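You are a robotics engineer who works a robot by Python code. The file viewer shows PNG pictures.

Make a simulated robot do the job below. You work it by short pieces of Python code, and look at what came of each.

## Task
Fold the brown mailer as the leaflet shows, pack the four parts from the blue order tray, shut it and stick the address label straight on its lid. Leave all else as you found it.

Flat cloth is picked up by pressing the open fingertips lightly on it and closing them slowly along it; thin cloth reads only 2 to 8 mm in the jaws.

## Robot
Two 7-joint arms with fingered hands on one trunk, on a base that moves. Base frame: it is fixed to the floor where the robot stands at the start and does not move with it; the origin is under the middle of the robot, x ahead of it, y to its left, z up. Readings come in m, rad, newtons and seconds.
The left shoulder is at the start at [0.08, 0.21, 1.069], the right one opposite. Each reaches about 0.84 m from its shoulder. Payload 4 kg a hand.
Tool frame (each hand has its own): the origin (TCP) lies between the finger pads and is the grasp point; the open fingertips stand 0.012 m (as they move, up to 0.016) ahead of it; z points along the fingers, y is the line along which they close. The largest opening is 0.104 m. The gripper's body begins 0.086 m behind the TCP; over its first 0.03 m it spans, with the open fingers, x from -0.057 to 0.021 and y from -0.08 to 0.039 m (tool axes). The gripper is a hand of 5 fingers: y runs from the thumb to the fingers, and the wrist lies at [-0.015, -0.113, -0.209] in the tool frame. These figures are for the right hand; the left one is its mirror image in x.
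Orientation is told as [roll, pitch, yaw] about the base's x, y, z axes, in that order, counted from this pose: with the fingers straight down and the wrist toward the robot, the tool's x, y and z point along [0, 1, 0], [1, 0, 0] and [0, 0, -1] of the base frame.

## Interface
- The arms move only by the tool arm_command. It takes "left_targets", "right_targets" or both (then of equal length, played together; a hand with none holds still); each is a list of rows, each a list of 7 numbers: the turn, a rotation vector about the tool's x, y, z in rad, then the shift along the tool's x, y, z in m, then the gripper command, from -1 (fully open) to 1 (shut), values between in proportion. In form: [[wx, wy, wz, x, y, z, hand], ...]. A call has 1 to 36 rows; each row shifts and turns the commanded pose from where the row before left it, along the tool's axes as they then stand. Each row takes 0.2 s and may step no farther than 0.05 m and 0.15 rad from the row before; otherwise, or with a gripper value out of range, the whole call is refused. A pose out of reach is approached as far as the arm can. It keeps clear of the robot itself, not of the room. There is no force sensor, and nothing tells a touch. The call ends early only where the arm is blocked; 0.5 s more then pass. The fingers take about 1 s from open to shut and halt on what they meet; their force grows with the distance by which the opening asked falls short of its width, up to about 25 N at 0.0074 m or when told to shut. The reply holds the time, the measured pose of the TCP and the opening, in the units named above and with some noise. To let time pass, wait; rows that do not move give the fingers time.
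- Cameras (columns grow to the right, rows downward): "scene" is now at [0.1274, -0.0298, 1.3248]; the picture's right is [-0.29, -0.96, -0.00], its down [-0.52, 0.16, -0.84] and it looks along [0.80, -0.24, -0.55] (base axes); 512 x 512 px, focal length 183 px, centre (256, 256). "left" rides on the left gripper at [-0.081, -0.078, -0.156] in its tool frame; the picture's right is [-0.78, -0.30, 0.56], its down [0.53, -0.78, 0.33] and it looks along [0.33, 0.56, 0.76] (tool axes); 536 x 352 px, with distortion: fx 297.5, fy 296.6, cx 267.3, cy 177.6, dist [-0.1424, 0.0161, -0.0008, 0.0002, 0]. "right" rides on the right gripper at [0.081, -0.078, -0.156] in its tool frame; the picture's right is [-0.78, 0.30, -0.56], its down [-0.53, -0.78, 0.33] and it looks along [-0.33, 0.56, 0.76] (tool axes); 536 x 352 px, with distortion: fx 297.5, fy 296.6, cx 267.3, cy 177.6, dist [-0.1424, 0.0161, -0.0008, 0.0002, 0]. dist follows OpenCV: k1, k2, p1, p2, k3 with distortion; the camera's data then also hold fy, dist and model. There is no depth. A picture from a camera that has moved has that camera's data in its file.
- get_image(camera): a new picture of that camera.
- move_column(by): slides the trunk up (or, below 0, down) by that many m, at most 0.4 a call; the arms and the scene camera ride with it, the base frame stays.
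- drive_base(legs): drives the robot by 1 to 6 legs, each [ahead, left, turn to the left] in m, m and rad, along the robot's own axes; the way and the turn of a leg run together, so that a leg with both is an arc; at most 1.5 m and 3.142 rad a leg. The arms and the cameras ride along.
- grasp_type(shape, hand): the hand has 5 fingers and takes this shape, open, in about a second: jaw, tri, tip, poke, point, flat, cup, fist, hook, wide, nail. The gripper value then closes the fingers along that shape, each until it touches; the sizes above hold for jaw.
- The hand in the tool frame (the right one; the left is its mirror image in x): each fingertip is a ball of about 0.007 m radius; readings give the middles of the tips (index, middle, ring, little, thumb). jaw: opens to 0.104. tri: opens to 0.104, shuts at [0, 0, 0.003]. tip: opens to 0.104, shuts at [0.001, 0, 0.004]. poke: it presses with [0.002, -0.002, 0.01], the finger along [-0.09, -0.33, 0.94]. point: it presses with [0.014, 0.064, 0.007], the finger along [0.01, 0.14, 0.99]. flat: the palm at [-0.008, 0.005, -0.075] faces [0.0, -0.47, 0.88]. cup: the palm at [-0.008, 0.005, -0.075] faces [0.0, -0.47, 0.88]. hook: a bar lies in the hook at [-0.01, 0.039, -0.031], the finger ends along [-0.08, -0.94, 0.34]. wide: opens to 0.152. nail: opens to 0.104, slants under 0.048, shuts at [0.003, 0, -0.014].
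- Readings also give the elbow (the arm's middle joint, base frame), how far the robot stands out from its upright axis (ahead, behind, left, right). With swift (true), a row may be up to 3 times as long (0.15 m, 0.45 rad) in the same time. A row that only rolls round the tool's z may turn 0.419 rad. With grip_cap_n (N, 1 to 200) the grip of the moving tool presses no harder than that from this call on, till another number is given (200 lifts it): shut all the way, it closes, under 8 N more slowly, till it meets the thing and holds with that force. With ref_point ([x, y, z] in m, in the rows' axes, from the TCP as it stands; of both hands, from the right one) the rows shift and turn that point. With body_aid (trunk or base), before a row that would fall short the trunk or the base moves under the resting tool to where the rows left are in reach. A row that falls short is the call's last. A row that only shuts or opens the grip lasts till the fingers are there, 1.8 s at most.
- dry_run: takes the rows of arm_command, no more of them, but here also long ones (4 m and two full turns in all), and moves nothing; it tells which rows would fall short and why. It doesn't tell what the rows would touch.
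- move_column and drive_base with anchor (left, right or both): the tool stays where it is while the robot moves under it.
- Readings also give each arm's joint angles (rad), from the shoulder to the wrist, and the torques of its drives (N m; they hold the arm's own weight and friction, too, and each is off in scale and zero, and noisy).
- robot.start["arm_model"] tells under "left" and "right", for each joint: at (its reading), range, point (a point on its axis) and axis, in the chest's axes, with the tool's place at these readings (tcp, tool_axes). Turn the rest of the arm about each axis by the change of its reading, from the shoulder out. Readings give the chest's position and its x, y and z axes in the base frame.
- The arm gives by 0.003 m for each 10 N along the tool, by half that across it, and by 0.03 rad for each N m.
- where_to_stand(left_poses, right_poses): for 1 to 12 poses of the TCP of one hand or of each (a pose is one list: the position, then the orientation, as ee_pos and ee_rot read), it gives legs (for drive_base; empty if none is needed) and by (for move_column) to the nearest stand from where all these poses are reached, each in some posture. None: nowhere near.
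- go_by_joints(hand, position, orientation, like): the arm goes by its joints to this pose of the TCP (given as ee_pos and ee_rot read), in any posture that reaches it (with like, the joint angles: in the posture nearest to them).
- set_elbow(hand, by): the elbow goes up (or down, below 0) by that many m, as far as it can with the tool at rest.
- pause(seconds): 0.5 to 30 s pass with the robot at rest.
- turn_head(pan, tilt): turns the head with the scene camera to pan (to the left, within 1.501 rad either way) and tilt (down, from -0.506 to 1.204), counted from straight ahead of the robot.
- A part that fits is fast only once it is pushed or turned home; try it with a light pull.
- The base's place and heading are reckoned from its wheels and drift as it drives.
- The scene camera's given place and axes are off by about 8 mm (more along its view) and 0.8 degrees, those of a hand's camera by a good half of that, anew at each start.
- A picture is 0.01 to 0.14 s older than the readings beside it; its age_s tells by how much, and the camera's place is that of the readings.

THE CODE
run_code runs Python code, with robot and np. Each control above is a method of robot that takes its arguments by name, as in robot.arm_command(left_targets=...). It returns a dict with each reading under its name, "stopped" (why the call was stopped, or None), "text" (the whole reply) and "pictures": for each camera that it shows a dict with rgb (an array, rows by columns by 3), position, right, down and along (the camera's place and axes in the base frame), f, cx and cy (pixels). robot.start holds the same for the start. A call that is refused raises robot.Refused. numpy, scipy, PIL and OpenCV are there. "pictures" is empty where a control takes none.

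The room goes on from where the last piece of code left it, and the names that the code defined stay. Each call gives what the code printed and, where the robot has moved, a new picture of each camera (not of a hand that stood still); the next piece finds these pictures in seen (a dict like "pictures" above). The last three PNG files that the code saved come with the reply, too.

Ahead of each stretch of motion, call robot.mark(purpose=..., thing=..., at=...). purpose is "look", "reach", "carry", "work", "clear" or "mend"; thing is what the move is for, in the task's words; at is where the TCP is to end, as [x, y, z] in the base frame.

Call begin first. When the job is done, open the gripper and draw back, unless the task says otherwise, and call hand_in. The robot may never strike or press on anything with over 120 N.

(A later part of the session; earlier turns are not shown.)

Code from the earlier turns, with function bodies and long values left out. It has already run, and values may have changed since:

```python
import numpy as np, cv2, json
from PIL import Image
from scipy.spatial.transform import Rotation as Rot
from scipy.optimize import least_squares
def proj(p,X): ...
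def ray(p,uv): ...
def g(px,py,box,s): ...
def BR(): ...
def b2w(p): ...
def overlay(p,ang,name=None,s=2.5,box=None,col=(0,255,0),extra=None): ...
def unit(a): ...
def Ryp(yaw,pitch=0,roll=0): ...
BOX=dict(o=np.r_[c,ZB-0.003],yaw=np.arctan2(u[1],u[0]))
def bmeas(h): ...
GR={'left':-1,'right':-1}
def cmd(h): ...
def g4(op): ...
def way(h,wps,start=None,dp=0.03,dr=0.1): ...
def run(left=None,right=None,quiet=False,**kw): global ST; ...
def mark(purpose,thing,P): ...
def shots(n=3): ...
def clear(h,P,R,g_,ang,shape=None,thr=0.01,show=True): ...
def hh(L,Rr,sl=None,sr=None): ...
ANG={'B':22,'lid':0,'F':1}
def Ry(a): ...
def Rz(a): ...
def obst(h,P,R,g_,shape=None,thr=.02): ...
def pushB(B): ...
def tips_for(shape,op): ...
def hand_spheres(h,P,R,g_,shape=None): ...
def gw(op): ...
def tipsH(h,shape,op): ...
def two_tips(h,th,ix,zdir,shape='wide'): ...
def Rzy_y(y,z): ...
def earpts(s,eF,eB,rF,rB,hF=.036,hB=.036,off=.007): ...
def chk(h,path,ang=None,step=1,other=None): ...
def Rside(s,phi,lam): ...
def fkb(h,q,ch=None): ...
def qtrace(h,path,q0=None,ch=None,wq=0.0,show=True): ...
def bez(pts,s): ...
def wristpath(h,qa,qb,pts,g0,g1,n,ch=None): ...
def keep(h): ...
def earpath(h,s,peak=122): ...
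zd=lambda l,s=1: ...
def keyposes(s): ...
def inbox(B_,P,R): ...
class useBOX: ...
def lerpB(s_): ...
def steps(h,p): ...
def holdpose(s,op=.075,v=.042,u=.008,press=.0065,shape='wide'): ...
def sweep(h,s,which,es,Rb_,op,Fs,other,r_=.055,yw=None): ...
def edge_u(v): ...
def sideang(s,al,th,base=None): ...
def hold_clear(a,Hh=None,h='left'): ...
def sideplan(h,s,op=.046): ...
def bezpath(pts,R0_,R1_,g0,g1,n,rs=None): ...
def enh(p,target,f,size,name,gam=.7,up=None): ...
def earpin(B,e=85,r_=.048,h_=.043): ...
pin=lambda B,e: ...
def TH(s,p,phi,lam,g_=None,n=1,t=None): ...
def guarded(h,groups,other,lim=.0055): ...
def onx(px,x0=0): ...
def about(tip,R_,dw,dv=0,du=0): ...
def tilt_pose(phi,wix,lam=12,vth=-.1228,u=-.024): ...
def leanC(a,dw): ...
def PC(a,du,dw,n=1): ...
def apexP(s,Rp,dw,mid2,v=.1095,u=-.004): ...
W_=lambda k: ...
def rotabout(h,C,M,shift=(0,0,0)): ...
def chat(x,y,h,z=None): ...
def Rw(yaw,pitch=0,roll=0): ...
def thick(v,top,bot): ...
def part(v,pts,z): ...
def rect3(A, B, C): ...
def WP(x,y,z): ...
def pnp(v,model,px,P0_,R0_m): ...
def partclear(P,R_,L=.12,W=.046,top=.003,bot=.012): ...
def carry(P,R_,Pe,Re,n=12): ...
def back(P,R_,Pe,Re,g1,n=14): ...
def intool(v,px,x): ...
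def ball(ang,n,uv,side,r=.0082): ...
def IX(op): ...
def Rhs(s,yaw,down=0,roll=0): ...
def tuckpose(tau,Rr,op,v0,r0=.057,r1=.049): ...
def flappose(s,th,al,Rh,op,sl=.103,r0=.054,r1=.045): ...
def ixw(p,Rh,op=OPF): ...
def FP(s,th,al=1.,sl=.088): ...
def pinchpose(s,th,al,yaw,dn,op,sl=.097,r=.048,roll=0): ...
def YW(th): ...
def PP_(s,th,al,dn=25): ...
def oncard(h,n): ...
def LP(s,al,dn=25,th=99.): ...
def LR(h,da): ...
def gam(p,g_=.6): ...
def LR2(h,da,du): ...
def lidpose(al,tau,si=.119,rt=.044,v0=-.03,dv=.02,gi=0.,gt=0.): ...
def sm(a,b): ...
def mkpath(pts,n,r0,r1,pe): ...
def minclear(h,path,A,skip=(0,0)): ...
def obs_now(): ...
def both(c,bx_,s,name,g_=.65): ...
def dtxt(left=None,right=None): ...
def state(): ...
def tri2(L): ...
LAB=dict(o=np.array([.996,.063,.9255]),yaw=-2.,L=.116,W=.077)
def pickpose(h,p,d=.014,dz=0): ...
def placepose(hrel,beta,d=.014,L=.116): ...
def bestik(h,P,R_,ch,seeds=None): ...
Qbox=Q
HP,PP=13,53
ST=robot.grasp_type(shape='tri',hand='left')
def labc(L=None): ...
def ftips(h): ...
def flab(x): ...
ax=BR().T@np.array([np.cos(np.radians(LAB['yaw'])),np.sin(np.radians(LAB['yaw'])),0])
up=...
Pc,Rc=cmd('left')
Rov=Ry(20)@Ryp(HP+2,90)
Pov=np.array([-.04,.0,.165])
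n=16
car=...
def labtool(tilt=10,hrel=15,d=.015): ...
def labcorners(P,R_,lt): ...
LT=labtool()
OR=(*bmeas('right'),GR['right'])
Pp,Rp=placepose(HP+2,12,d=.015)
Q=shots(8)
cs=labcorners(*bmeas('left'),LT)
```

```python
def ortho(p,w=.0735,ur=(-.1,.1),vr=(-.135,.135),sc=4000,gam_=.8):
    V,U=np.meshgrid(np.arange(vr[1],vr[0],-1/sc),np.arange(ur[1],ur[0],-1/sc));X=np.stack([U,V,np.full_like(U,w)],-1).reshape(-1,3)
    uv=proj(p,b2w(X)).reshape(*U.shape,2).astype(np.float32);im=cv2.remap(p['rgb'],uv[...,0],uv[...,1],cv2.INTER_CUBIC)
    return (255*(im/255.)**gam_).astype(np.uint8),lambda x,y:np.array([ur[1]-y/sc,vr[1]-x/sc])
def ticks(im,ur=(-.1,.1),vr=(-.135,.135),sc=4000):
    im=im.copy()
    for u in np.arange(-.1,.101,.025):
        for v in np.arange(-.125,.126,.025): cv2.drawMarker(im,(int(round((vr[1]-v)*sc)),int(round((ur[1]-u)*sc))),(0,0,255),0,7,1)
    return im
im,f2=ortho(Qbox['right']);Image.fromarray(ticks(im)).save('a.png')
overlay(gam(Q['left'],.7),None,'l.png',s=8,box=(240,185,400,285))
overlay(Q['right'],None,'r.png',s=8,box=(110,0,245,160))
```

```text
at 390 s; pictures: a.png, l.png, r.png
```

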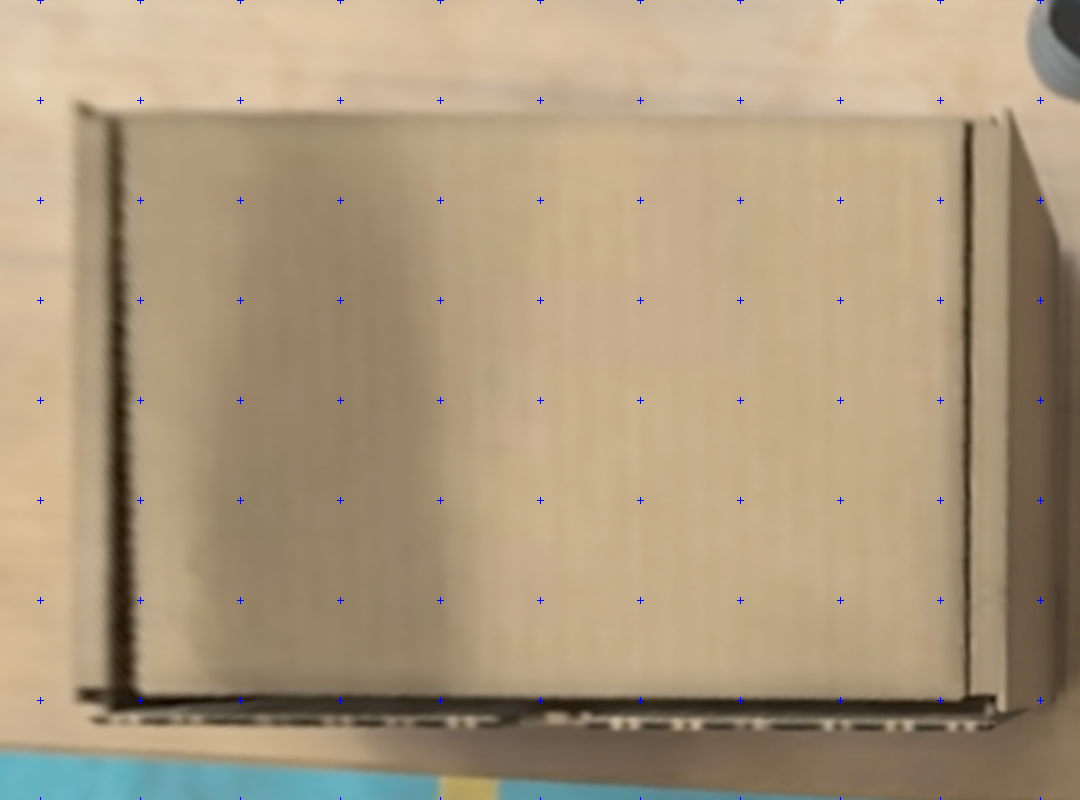

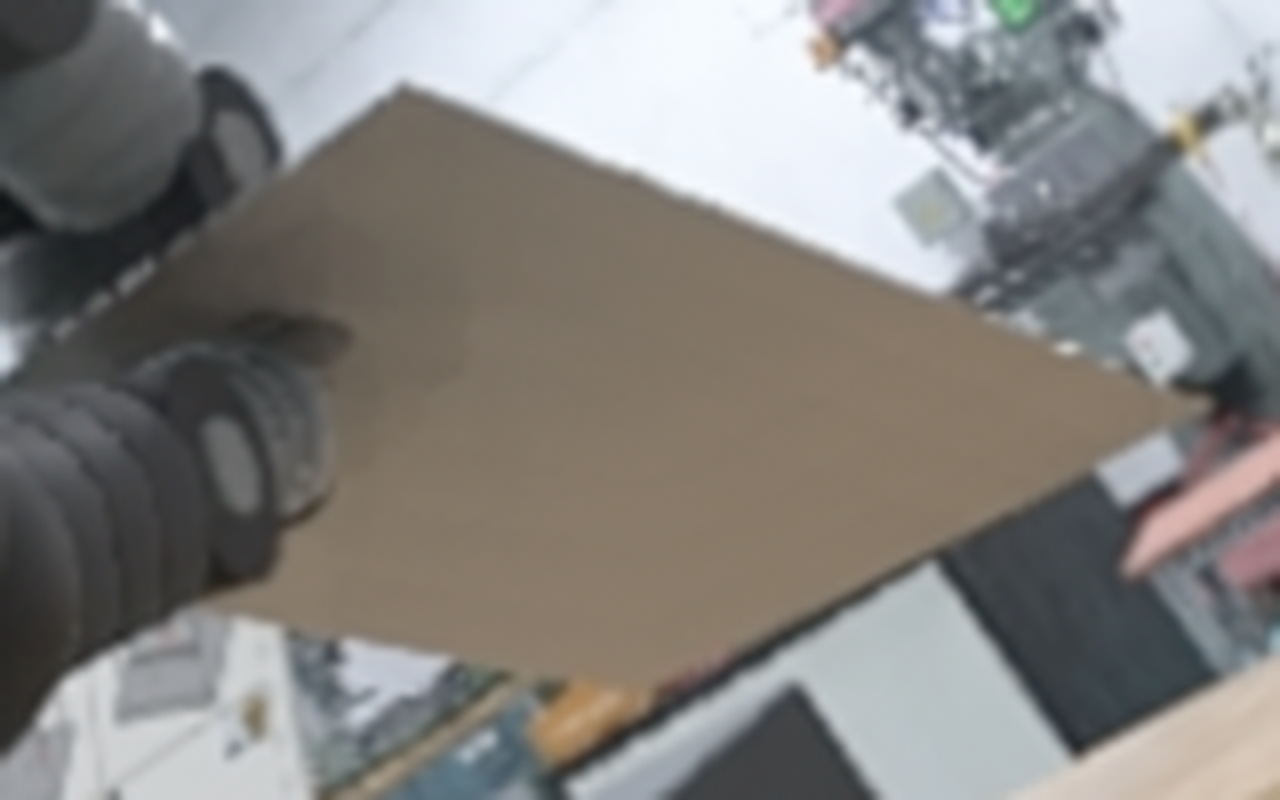

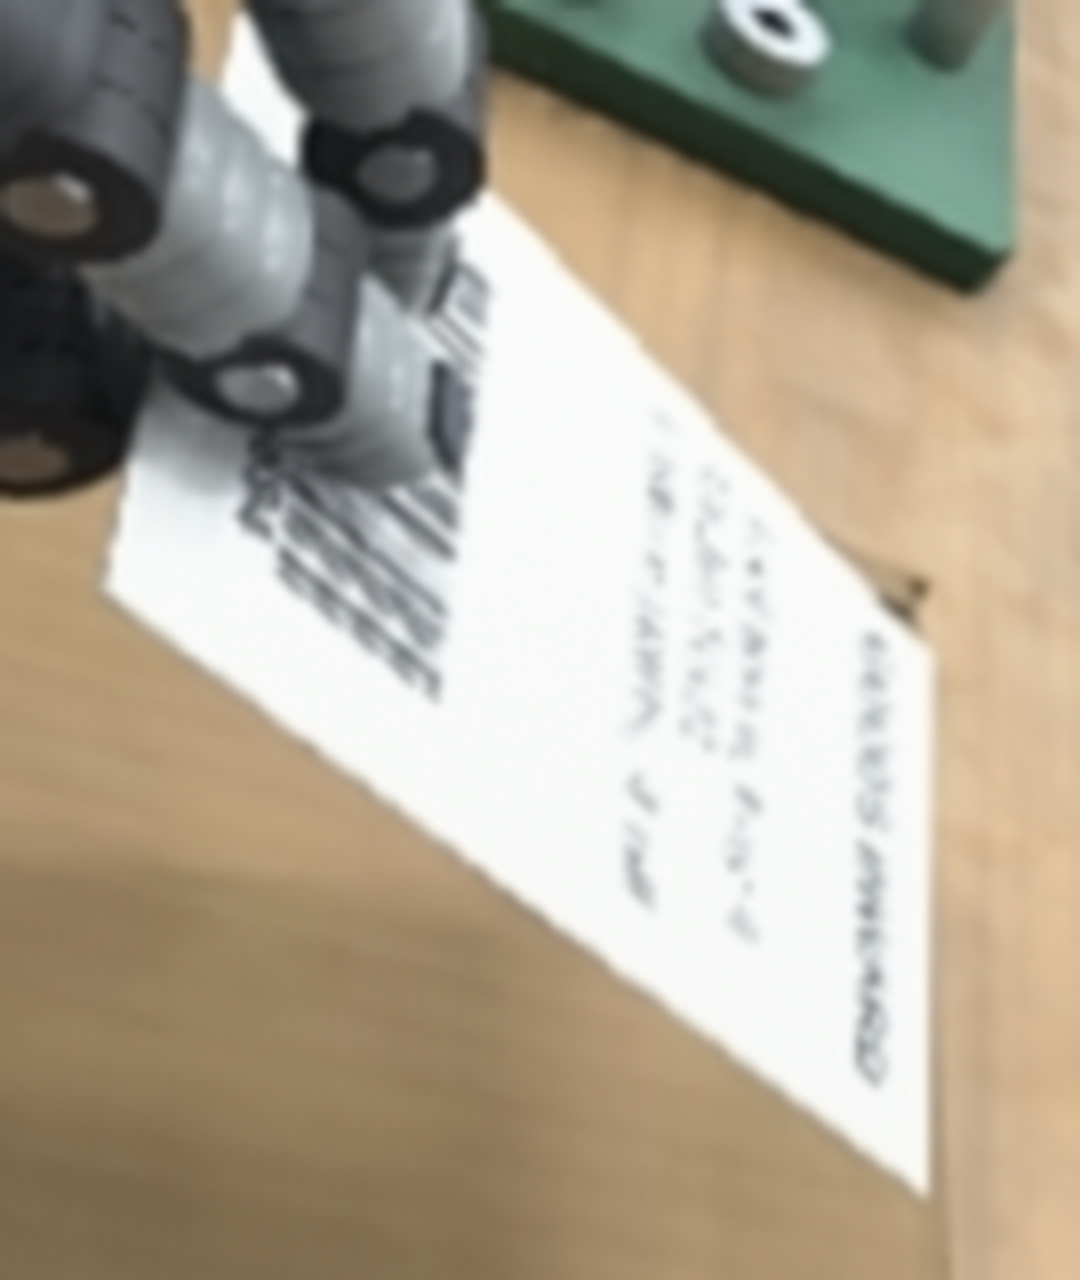

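```python
BOX['o']=np.r_[b2w(np.array([-.0016,-.0005,0]))[:2],BOX['o'][2]];BOX['yaw']+=np.radians(-.3);ANG['B']=90.;ANG['lid']=90.5
def fitlab(obs,o0,R0_,size=False):
    def un(x): return o0+x[:3],Rot.from_rotvec(x[3:6]).as_matrix()@R0_,LAB['L']+x[6],LAB['W']+x[7]
    def cor(x):
        o,R_,L,W=un(x);return np.array([o+i*L*R_[:,0]+j*W/2*R_[:,1] for i,j in((0,1),(0,-1),(1,-1),(1,1))])
    def f(x):
        c=b2w(cor(x));r=[]
        for p,px,i in obs:
            px=np.array(px,float)
            if np.isscalar(i): r+=list(proj(p,c[i])[0]-px)
            else: r+=[ray(p,px)@unit(np.cross(c[i[0]]-p['position'],c[i[1]]-p['position']))*p['f']]
        return np.r_[r,x[6:]/(.01 if size else 1e-5)]
    s=least_squares(f,np.zeros(8),x_scale=[1e-3]*3+[.01]*3+[1e-3]*2);o,R_,L,W=un(s.x)
    print('o',np.round(o,4),'ypr',np.round(Rot.from_matrix(R_).as_euler('ZYX',degrees=True),1),'size',round(L,4),round(W,4),'res',np.round(s.fun[:-2],1));print(np.round(cor(s.x),4).tolist())
    return o,R_
bL=(240,185,400,285);bR=(110,0,245,160)
oR=[(Q['right'],g(103,588,bR,8),1),(Q['right'],g(928,1197,bR,8),2),(Q['right'],g(936,652,bR,8),3),(Q['right'],g(505,205,bR,8),(0,3)),(Q['right'],g(228,60,bR,8),(0,1))]
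oL=[(Q['left'],g(402,80,bL,8),1),(Q['left'],g(1222,403,bL,8),2),(Q['left'],g(655,692,bL,8),3),(Q['left'],g(240,617,bL,8),(0,3)),(Q['left'],g(70,325,bL,8),(0,1))]
P,R=bmeas('left');o0=P+R@LT[0];R00=R@LT[1]
fitlab(oR,o0,R00);fitlab(oL,o0,R00);fitlab(oR+oL,o0,R00,size=True);oo,RR=fitlab(oR+oL,o0,R00)
LT=(R.T@(oo-P),R.T@RR);print('in tool',np.round(LT[0],4),np.round(LT[1],3));print('tips in label frame',[np.round(RR.T@(t_-oo),4) for t_ in ftips('left')])
```

```text
o [-0.0539  0.0049  0.1691] ypr [ 2.8 28.5  5.9] size 0.1171 0.0776 res [-0.2  0.1  0.2 -0.3 -0.3  0.3  0.3  0.1]
[[-0.0539, 0.0436, 0.1725], [-0.0539, -0.0337, 0.1656], [0.0489, -0.0287, 0.1097], [0.0489, 0.0486, 0.1166]]
o [-0.0506  0.0035  0.1733] ypr [ 2.1 28.8  4.9] size 0.1171 0.0776 res [-0.   0.   0.  -0.1 -0.1  0.1  0.1 -0.1]
[[-0.0504, 0.0422, 0.1762], [-0.0508, -0.0351, 0.1704], [0.0518, -0.0315, 0.114], [0.0522, 0.0459, 0.1198]]
o [-0.0542  0.0007  0.1725] ypr [ 2.4 28.6  5.3] size 0.1145 0.0761 res [-0.2 -0.1  0.4  0.6 -0.3  1.1  0.1  0.2  0.1  0.2 -0.4  0.1 -1.1 -0.
  0.1  0.1]
[[-0.0541, 0.0386, 0.1756], [-0.0543, -0.0373, 0.1694], [0.0462, -0.0331, 0.1146], [0.0464, 0.0428, 0.1208]]
o [-0.0547  0.0011  0.1728] ypr [ 2.7 28.5  5.4] size 0.1171 0.0776 res [-0.8 -0.1  1.8  1.3  0.8  0.8  1.  -0.5  0.  -0.2  0.5  0.8 -1.2  0.9
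 -0.8  0.6]
[[-0.0547, 0.0398, 0.176], [-0.0546, -0.0375, 0.1695], [0.0482, -0.0327, 0.1136], [0.0481, 0.0446, 0.1201]]
in tool [ 0.003  -0.002  -0.0153] [[-0.217  0.97  -0.108]
 [-0.143  0.078  0.987]
 [ 0.966  0.23   0.122]]
tips in label frame [array([ 0.0204, -0.0061,  0.0058]), array([0.0154, 0.011 , 0.0069]), array([-0.0518,  0.0098, -0.0108]), array([-0.0595,  0.02  , -0.0135]), array([ 0.0176,  0.0001, -0.0038])]
at 390 s; pictures: none, as the robot has not moved
```

```python
LAB['L']=.116
def labplace(beta,far=(.058,0,.0735),yaw=0):
    Rl_=Rz(yaw)@Ry(beta);o=np.array(far)-LAB['L']*Rl_[:,0];Rt=Rl_@LT[1].T;return o-Rt@LT[0],Rt
for b in(16,18,20,22):
    Pp,Rp=labplace(b);print(b,np.round(Pp,4),clear('left',Pp,Rp,1.,ANG,thr=.02),clear('left',Pp,Rp,g4(.014),ANG,thr=.02).get('lid'))
Pp,Rp=labplace(20,far=(.058,-.001,.0755))
Pc,Rc=cmd('left')
pl=bezpath([Pc,Pp+[0,0,.025],Pp],Rc,Rp,1,1,6,rs=lambda s_:min(1,s_/.7))
print([np.round(labcorners(q[0],q[1],LT)[2:,2],3).tolist() for q in pl]);txt=dtxt(pl,keep('right'));print(txt)
if txt.startswith('every'):
    mark('carry','address label',Pp)
    run(pl,keep('right'));print(ST['left_fingertips'])
    Q=shots(6);cs=labcorners(*bmeas('left'),LT);print(np.round(cs,4).tolist())
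    overlay(gam(Q['left'],.7),None,'l.png',s=6,box=(230,175,430,315),extra=cs)
    overlay(Q['right'],None,'r.png',s=7,box=(80,30,245,190),extra=cs)
    im,f2=ortho(Q['right']);Image.fromarray(ticks(im)).save('a.png')
```

```text
16 [-0.0378  0.0007  0.1053] {'F': (-2, [0, -28, -41]), 'lid': (2, [0, -26, -35]), 'tuck': (2, [0, -26, -35])} (-3, [0, -30, -29])
18 [-0.0366  0.0007  0.1086] {'F': (3, [0, -30, -47]), 'lid': (6, [0, -26, -35]), 'tuck': (6, [0, -26, -35])} (2, [0, -30, -29])
20 [-0.0353  0.0007  0.1119] {'F': (7, [0, -30, -47]), 'lid': (10, [0, -26, -35]), 'tuck': (10, [0, -26, -35])} (6, [0, -30, -29])
22 [-0.0339  0.0007  0.1151] {'F': (12, [0, -30, -47]), 'lid': (15, [0, -26, -35]), 'tuck': (15, [0, -26, -35])} (10, [0, -30, -29])
[[0.106, 0.11], [0.101, 0.104], [0.096, 0.098], [0.091, 0.092], [0.084, 0.084], [0.076, 0.076]]
every row is in reach left  
left tcp [-0.0363 -0.0008  0.1152] err mm [-1.  -0.5  1.3] rot [-0.1  0.4 -0.1] gap 0.0001 ix [-0.0308 -0.0076  0.1149] th [-0.0368 -0.0015  0.107 ]
    q [-1.62, -0.012, 0.567, 1.454, 1.114, 1.368, -1.306] tq [0.31, 2.91, -1.02, 5.78, -1.26, 0.37, 0.0] elb [-0.42  0.22  0.07]
right tcp [ 0.0435 -0.1249  0.1648] err mm [-3.8 -0.6 -0.2] rot [ 0.2 -0.2  0.1] gap 0.0326 ix [ 0.0536 -0.1034  0.1636] th [ 0.0337 -0.1472  0.1592]
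    q [0.845, 1.393, -1.398, 1.552, 1.723, -1.073, -0.508] tq [-0.16, 11.13, 5.3, 0.88, 0.4, 0.78, 0.08] elb [-0.22 -0.46  0.31]
[[-0.0079, 0.0003, 0.0037], [0.0096, 0.0035, 0.0029], [0.025, -0.0045, -0.0644], [0.0368, -0.0053, -0.0698], [-0.0003, -0.0082, 0.0012]]
[[-0.0519, 0.0373, 0.1166], [-0.0521, -0.0403, 0.1167], [0.0567, -0.0405, 0.0762], [0.0568, 0.037, 0.0761]]
at 392 s; pictures: scene, left, l.png, r.png, a.png
```

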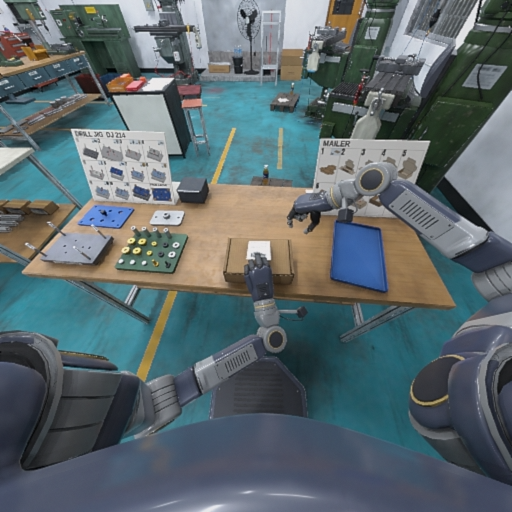

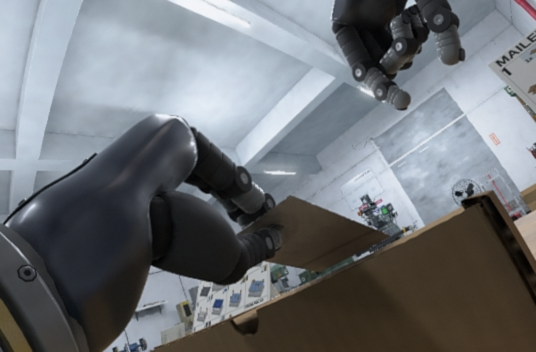

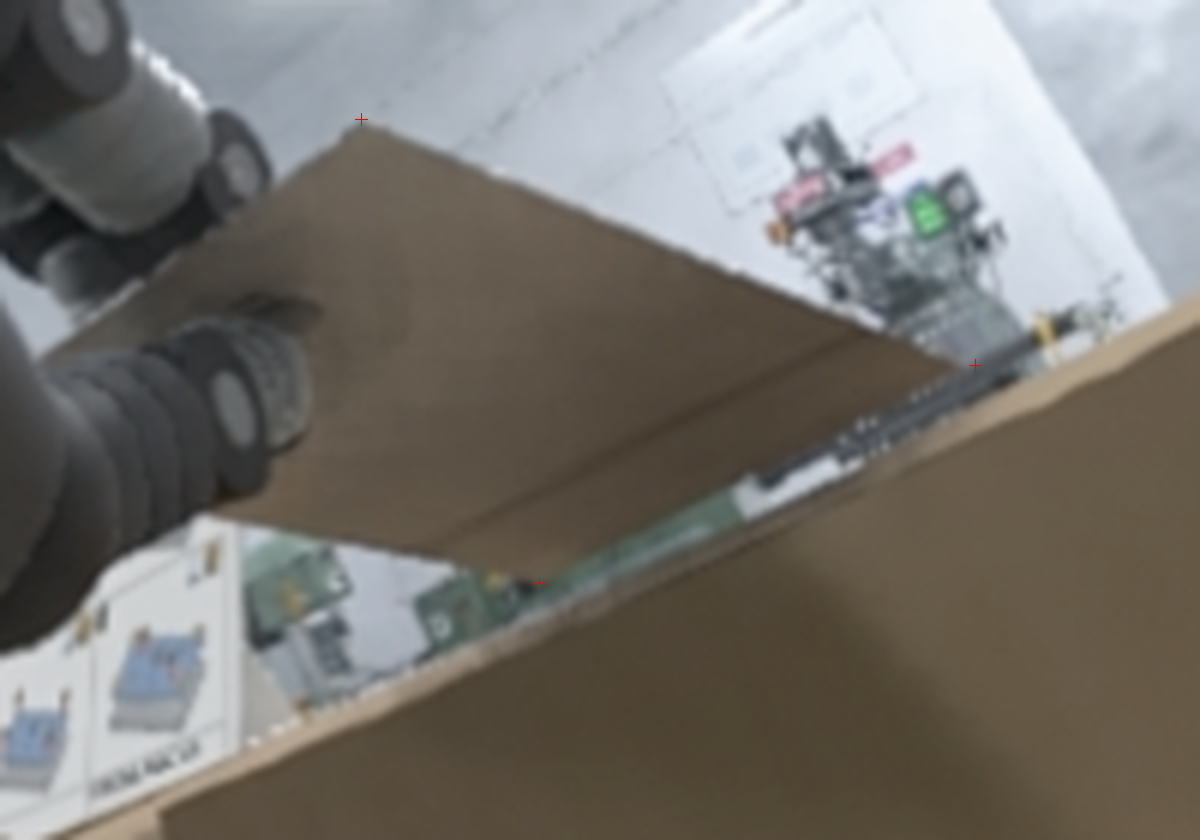

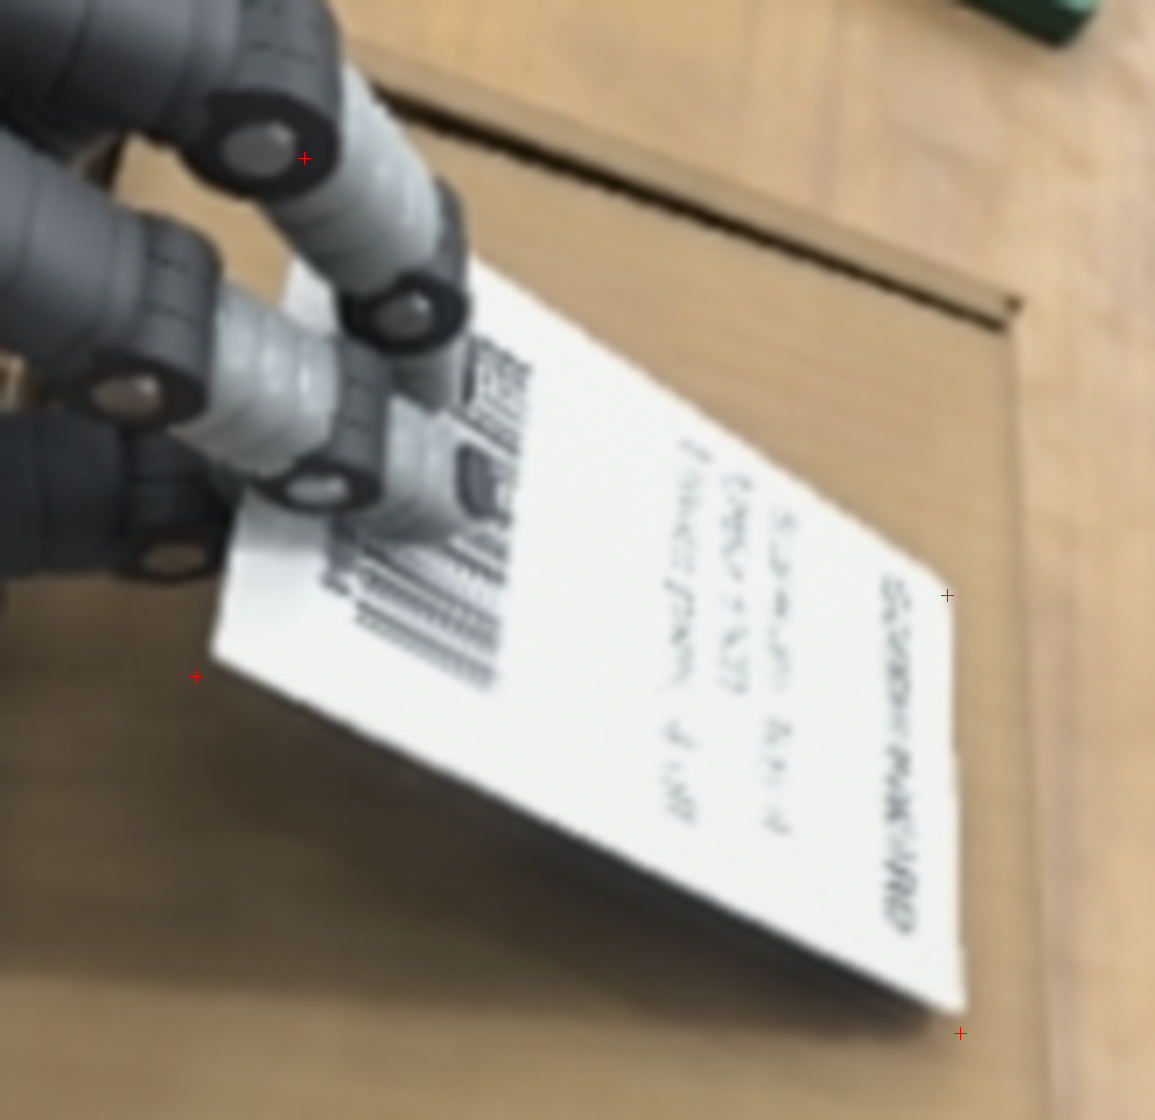

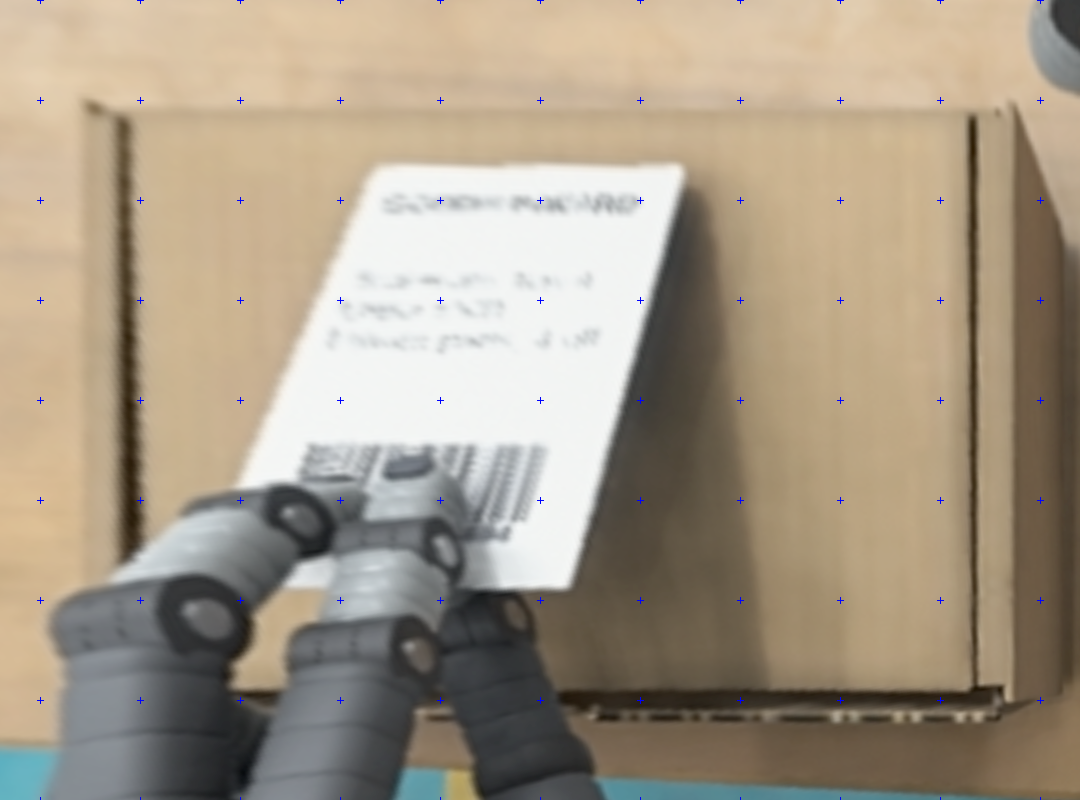

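```python
Pc,Rc=cmd('left')
pl=way('left',[(Pc+[.0003,-.002,-.0045],Rc,1.,2)])
Pr,Rr=cmd('right');RP=Ryp(88,-2);PP0=np.array([.0545,-.002,.099])
pr=bezpath([Pr,np.array([.055,-.03,.16]),PP0],Rr,RP,GR['right'],GR['right'],8,rs=lambda s_:min(1,s_/.8))
print(steps('right',pr),[hh(pl[-1],q,sl='jaw') for q in pr]);txt=dtxt(pl,pr);print(txt)
if txt.startswith('every'):
    mark('work','address label (pin its far end)',PP0-[0,0,.015])
    run(pl,pr);print(ST['left_fingertips'])
    Q=shots(6);cs=labcorners(*bmeas('left'),LT);print(np.round(cs,4).tolist())
    overlay(gam(Q['left'],.7),None,'l.png',s=6,box=(230,150,430,315),extra=cs)
    overlay(Q['right'],None,'r.png',s=2.2,extra=cs)
    im,f2=ortho(Q['right']);Image.fromarray(ticks(im)).save('a.png')
```

```text
(np.float64(0.023), np.float64(0.065)) [108, 95, 85, 78, 74, 72, 73, 71]
every row is in reach left  
left tcp [-0.0356 -0.0021  0.1119] err mm [-0.6  0.2  2.5] rot [-0.1  0.5 -0.1] gap 0.0001 ix [-0.0293 -0.0101  0.112 ] th [-0.0361 -0.0028  0.1036]
    q [-1.618, -0.007, 0.567, 1.44, 1.11, 1.37, -1.297] tq [0.16, 2.51, -0.97, 5.65, -1.27, 0.31, 0.0] elb [-0.42  0.22  0.07]
right tcp [ 0.0517 -0.0016  0.0981] err mm [-2.8  0.4 -0.9] rot [ 0.5  0.  -0.2] gap 0.0326 ix [0.0529 0.0219 0.0941] th [ 0.0512 -0.0265  0.0954]
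    q [0.361, 1.349, -1.445, 1.173, 1.751, -1.141, -0.812] tq [0.05, 12.84, 5.1, 1.33, 0.41, 0.63, 0.08] elb [-0.13 -0.34  0.3 ]
[[-0.0093, 0.0008, 0.0041], [0.0096, 0.0035, 0.0029], [0.025, -0.0045, -0.0644], [0.0368, -0.0053, -0.0698], [-0.0003, -0.0082, 0.0012]]
[[-0.0512, 0.036, 0.1132], [-0.0513, -0.0416, 0.1134], [0.0573, -0.0418, 0.0727], [0.0574, 0.0358, 0.0726]]
at 394 s; pictures: scene, right, left, l.png, r.png, a.png
```

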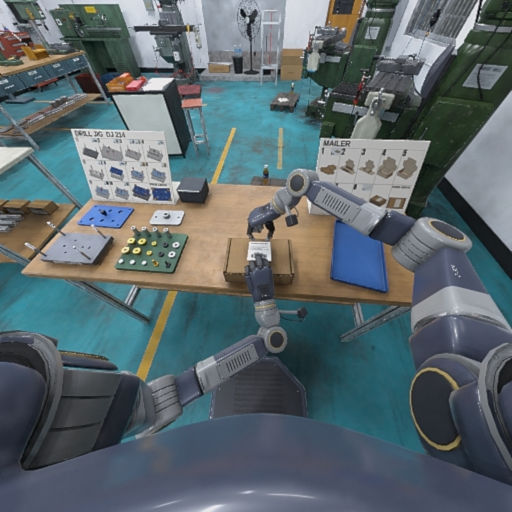

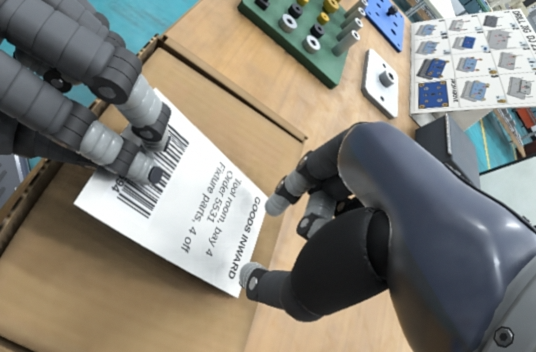

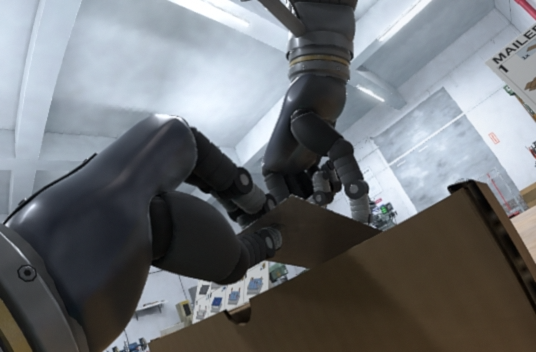

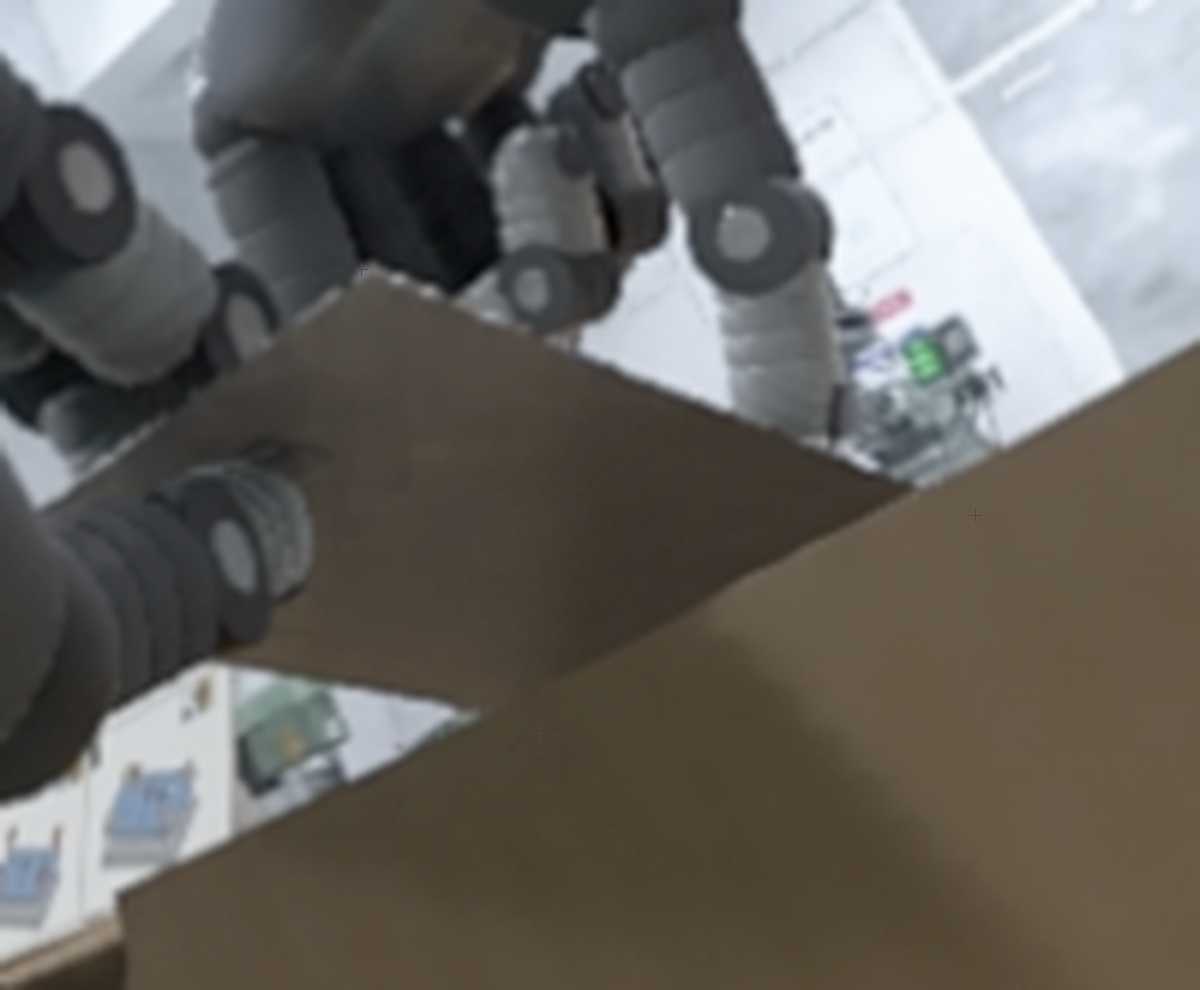

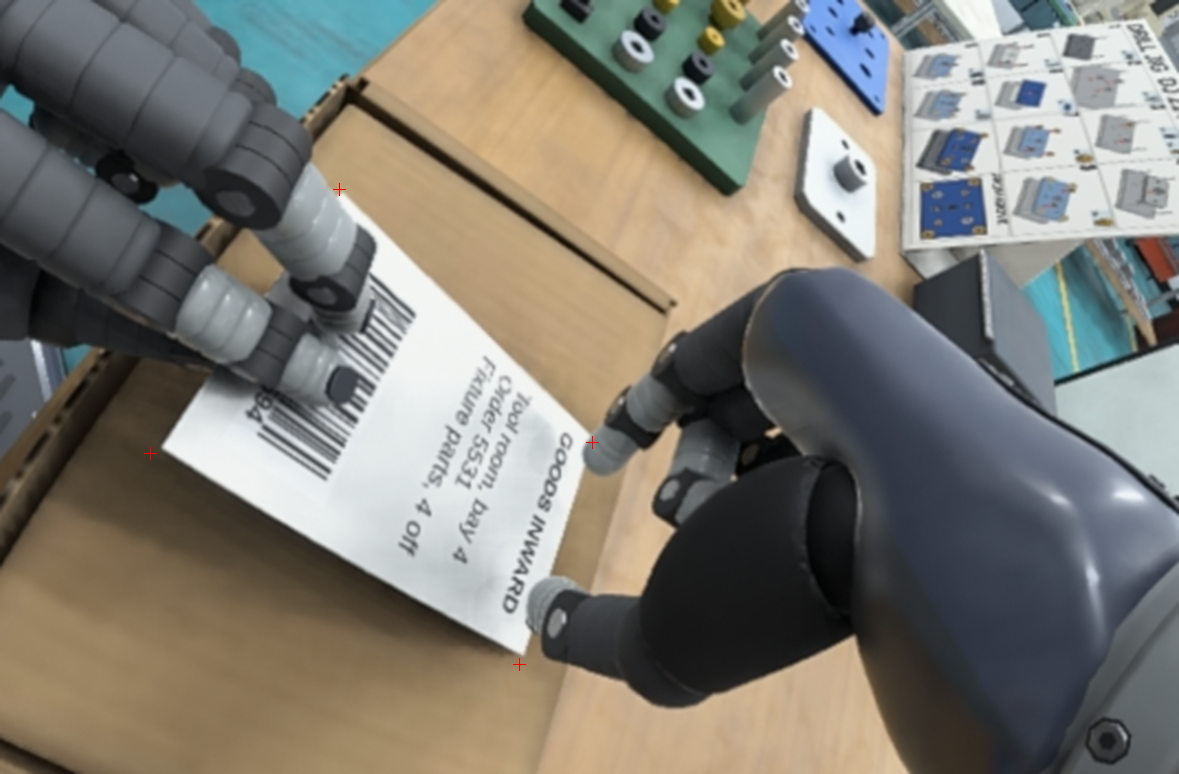

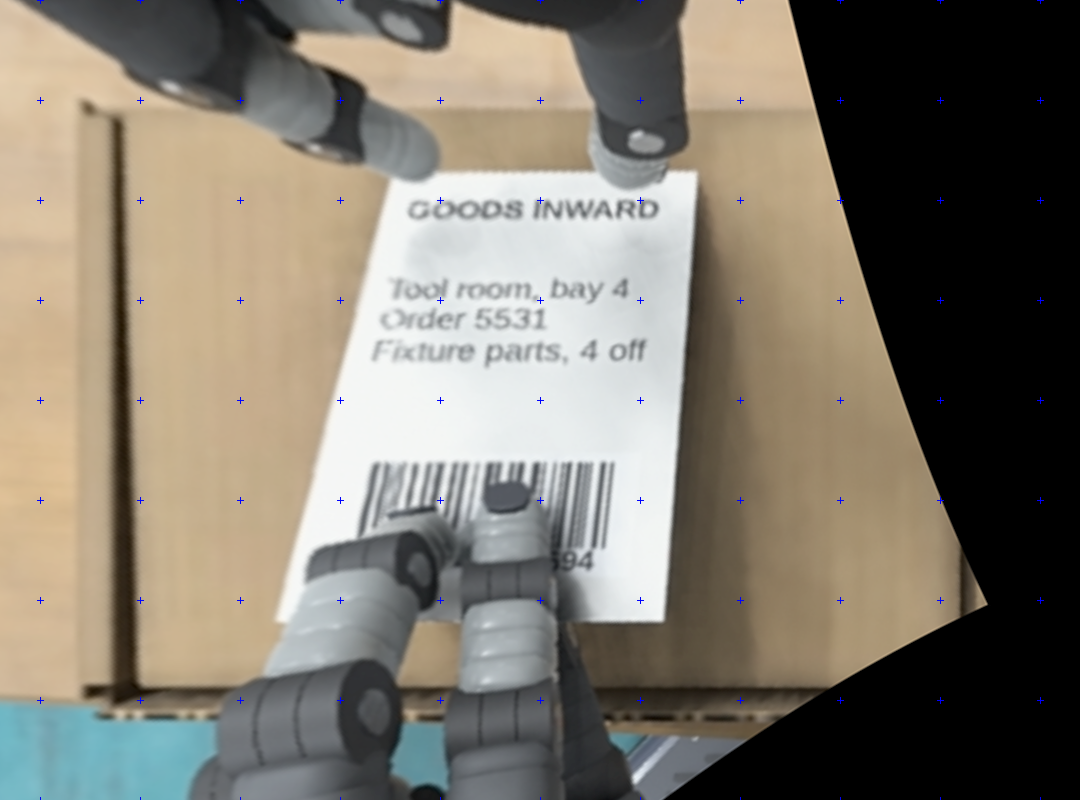

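```python
Pr,Rr=cmd('right');RP=Ryp(88,-.6)
pr=way('right',[(Pr+[-.0012,0,-.008],RP,None,1),(Pr+[-.0012,0,-.0145],RP,None,2)])
run(keep('left'),pr);print(ST['left_fingertips'],ST['right_fingertips'])
Q=shots(4)
overlay(Q['right'],None,'r.png',s=2.2)
im,f2=ortho(Q['right']);Image.fromarray(ticks(im)).save('a.png')
```

```text
left tcp [-0.0358 -0.0022  0.1117] err mm [-0.8  0.1  2.4] rot [-0.1  0.5 -0.1] gap 0.0001 ix [-0.0295 -0.0102  0.1118] th [-0.0363 -0.0029  0.1035]
    q [-1.618, -0.005, 0.567, 1.438, 1.108, 1.37, -1.295] tq [-0.12, 3.28, -0.91, 5.88, -1.36, 0.35, 0.0] elb [-0.42  0.21  0.07]
right tcp [ 0.05   -0.0008  0.0874] err mm [-3.3  1.2  2.9] rot [ 0.2 -0.  -0.3] gap 0.0366 ix [0.0512 0.0228 0.0838] th [ 0.0503 -0.027   0.0845]
    q [0.37, 1.316, -1.445, 1.173, 1.742, -1.122, -0.831] tq [-0.57, 10.85, 2.3, 1.34, 0.13, 0.16, 0.07] elb [-0.13 -0.34  0.29]
[[-0.0093, 0.0008, 0.0041], [0.0096, 0.0035, 0.0029], [0.025, -0.0045, -0.0644], [0.0368, -0.0053, -0.0698], [-0.0003, -0.0082, 0.0012]] [[-0.0003, 0.0236, 0.0034], [-0.0083, -0.0043, -0.0469], [-0.0246, -0.0071, -0.0562], [-0.0354, -0.0079, -0.0613], [-0.0014, -0.0262, 0.0031]]
at 395 s; pictures: scene, right, r.png, a.png
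```

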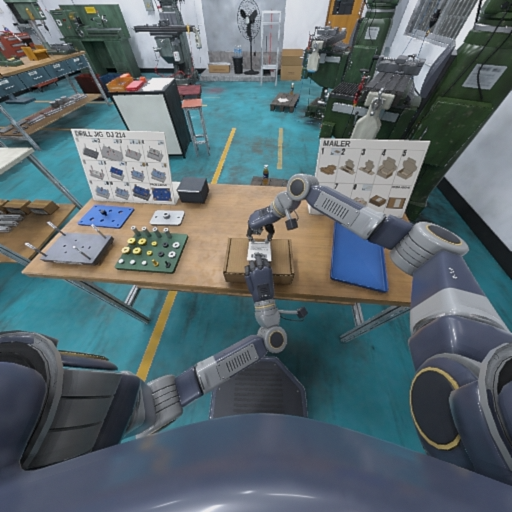

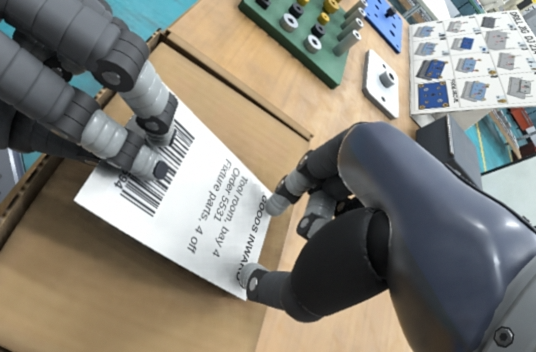

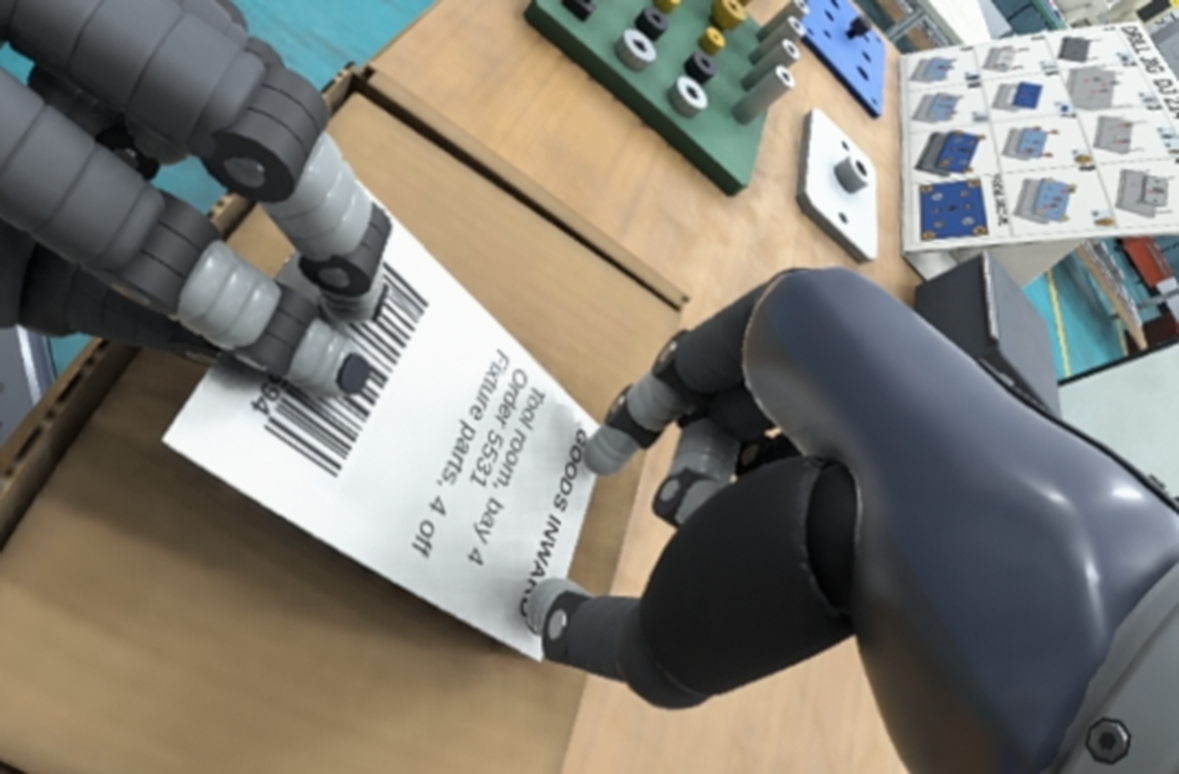

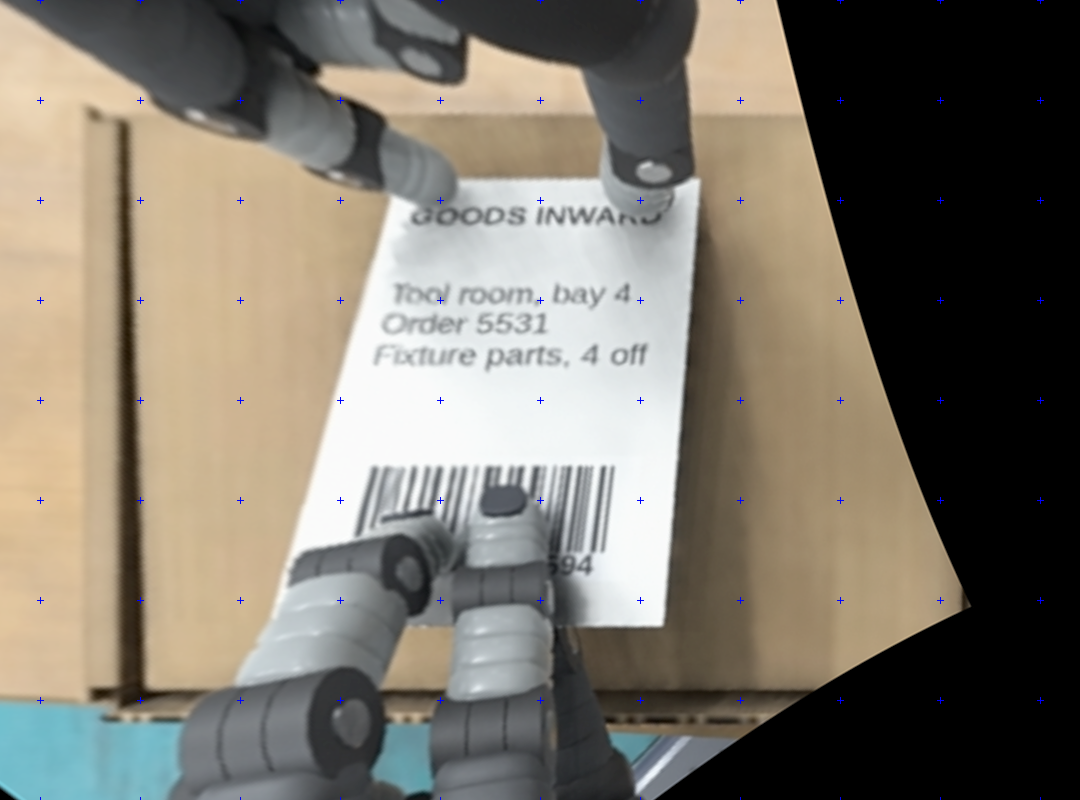

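```python
Pc,Rc=cmd('left');Pr,Rr=cmd('right');go=g4(.011)
pl=[(Pc+[0,0,.001],Rc,go)]*3+way('left',[(Pc+[-.03,0,.001],Rc,go,4),(Pc+[-.05,.003,.006],Rc,go,2),(Pc+[-.06,.02,.025],Rc,g4(.02),2)],start=(Pc+[0,0,.001],Rc,go))
pr=keep('right')*3+way('right',[(Pr+[0,0,-.001],Rr,None,3),(Pr+[0,0,-.003],Rr,None,3)])
print([clear('left',*q,ANG) for q in pl]);txt=dtxt(pl,pr);print(txt)
if txt.startswith('every'):
    mark('clear','address label',pl[-1][0])
    run(pl,pr)
    Q=shots(4)
    overlay(Q['right'],None,'r.png',s=2.2)
    im,f2=ortho(Q['right']);Image.fromarray(ticks(im)).save('a.png')
```

```text
[{'F': (3, [0, -32, -42]), 'lid': (5, [0, -30, -35]), 'tuck': (5, [0, -30, -35])}, {'F': (3, [0, -32, -42]), 'lid': (5, [0, -30, -35]), 'tuck': (5, [0, -30, -35])}, {'F': (3, [0, -32, -42]), 'lid': (5, [0, -30, -35]), 'tuck': (5, [0, -30, -35])}, {'F': (3, [0, -30, -35]), 'lid': (6, [0, -27, -23]), 'tuck': (6, [0, -27, -23])}, {'F': (4, [0, -29, -29]), 'lid': (7, [0, -26, -17]), 'tuck': (7, [0, -26, -17])}, {'F': (5, [0, -27, -23]), 'lid': (9, [0, -26, -17]), 'tuck': (9, [0, -26, -17])}, {'F': (6, [0, -26, -17])}, {}, {}, {}, {}]
every row is in reach left  
left tcp [-0.096   0.0182  0.137 ] err mm [-0.9  0.5  2.6] rot [-0.1  0.2 -0.2] gap 0.0208 ix [-0.0858  0.0113  0.1529] th [-0.0969  0.0179  0.1191]
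    q [-1.557, -0.162, 0.281, 1.644, 1.187, 1.55, -1.44] tq [0.2, 2.12, -0.93, 5.29, -1.3, 0.11, 0.02] elb [-0.41  0.26  0.08]
right tcp [0.0509 0.0002 0.0842] err mm [-2.4  2.2  2.7] rot [ 0.6  0.  -0.2] gap 0.0326 ix [0.0514 0.0222 0.0804] th [ 0.0499 -0.0234  0.0816]
    q [0.368, 1.304, -1.443, 1.168, 1.74, -1.114, -0.84] tq [0.21, 10.88, 2.05, 0.37, -0.06, -0.02, 0.05] elb [-0.13 -0.34  0.29]
at 398 s; pictures: scene, right, left, r.png, a.png
```

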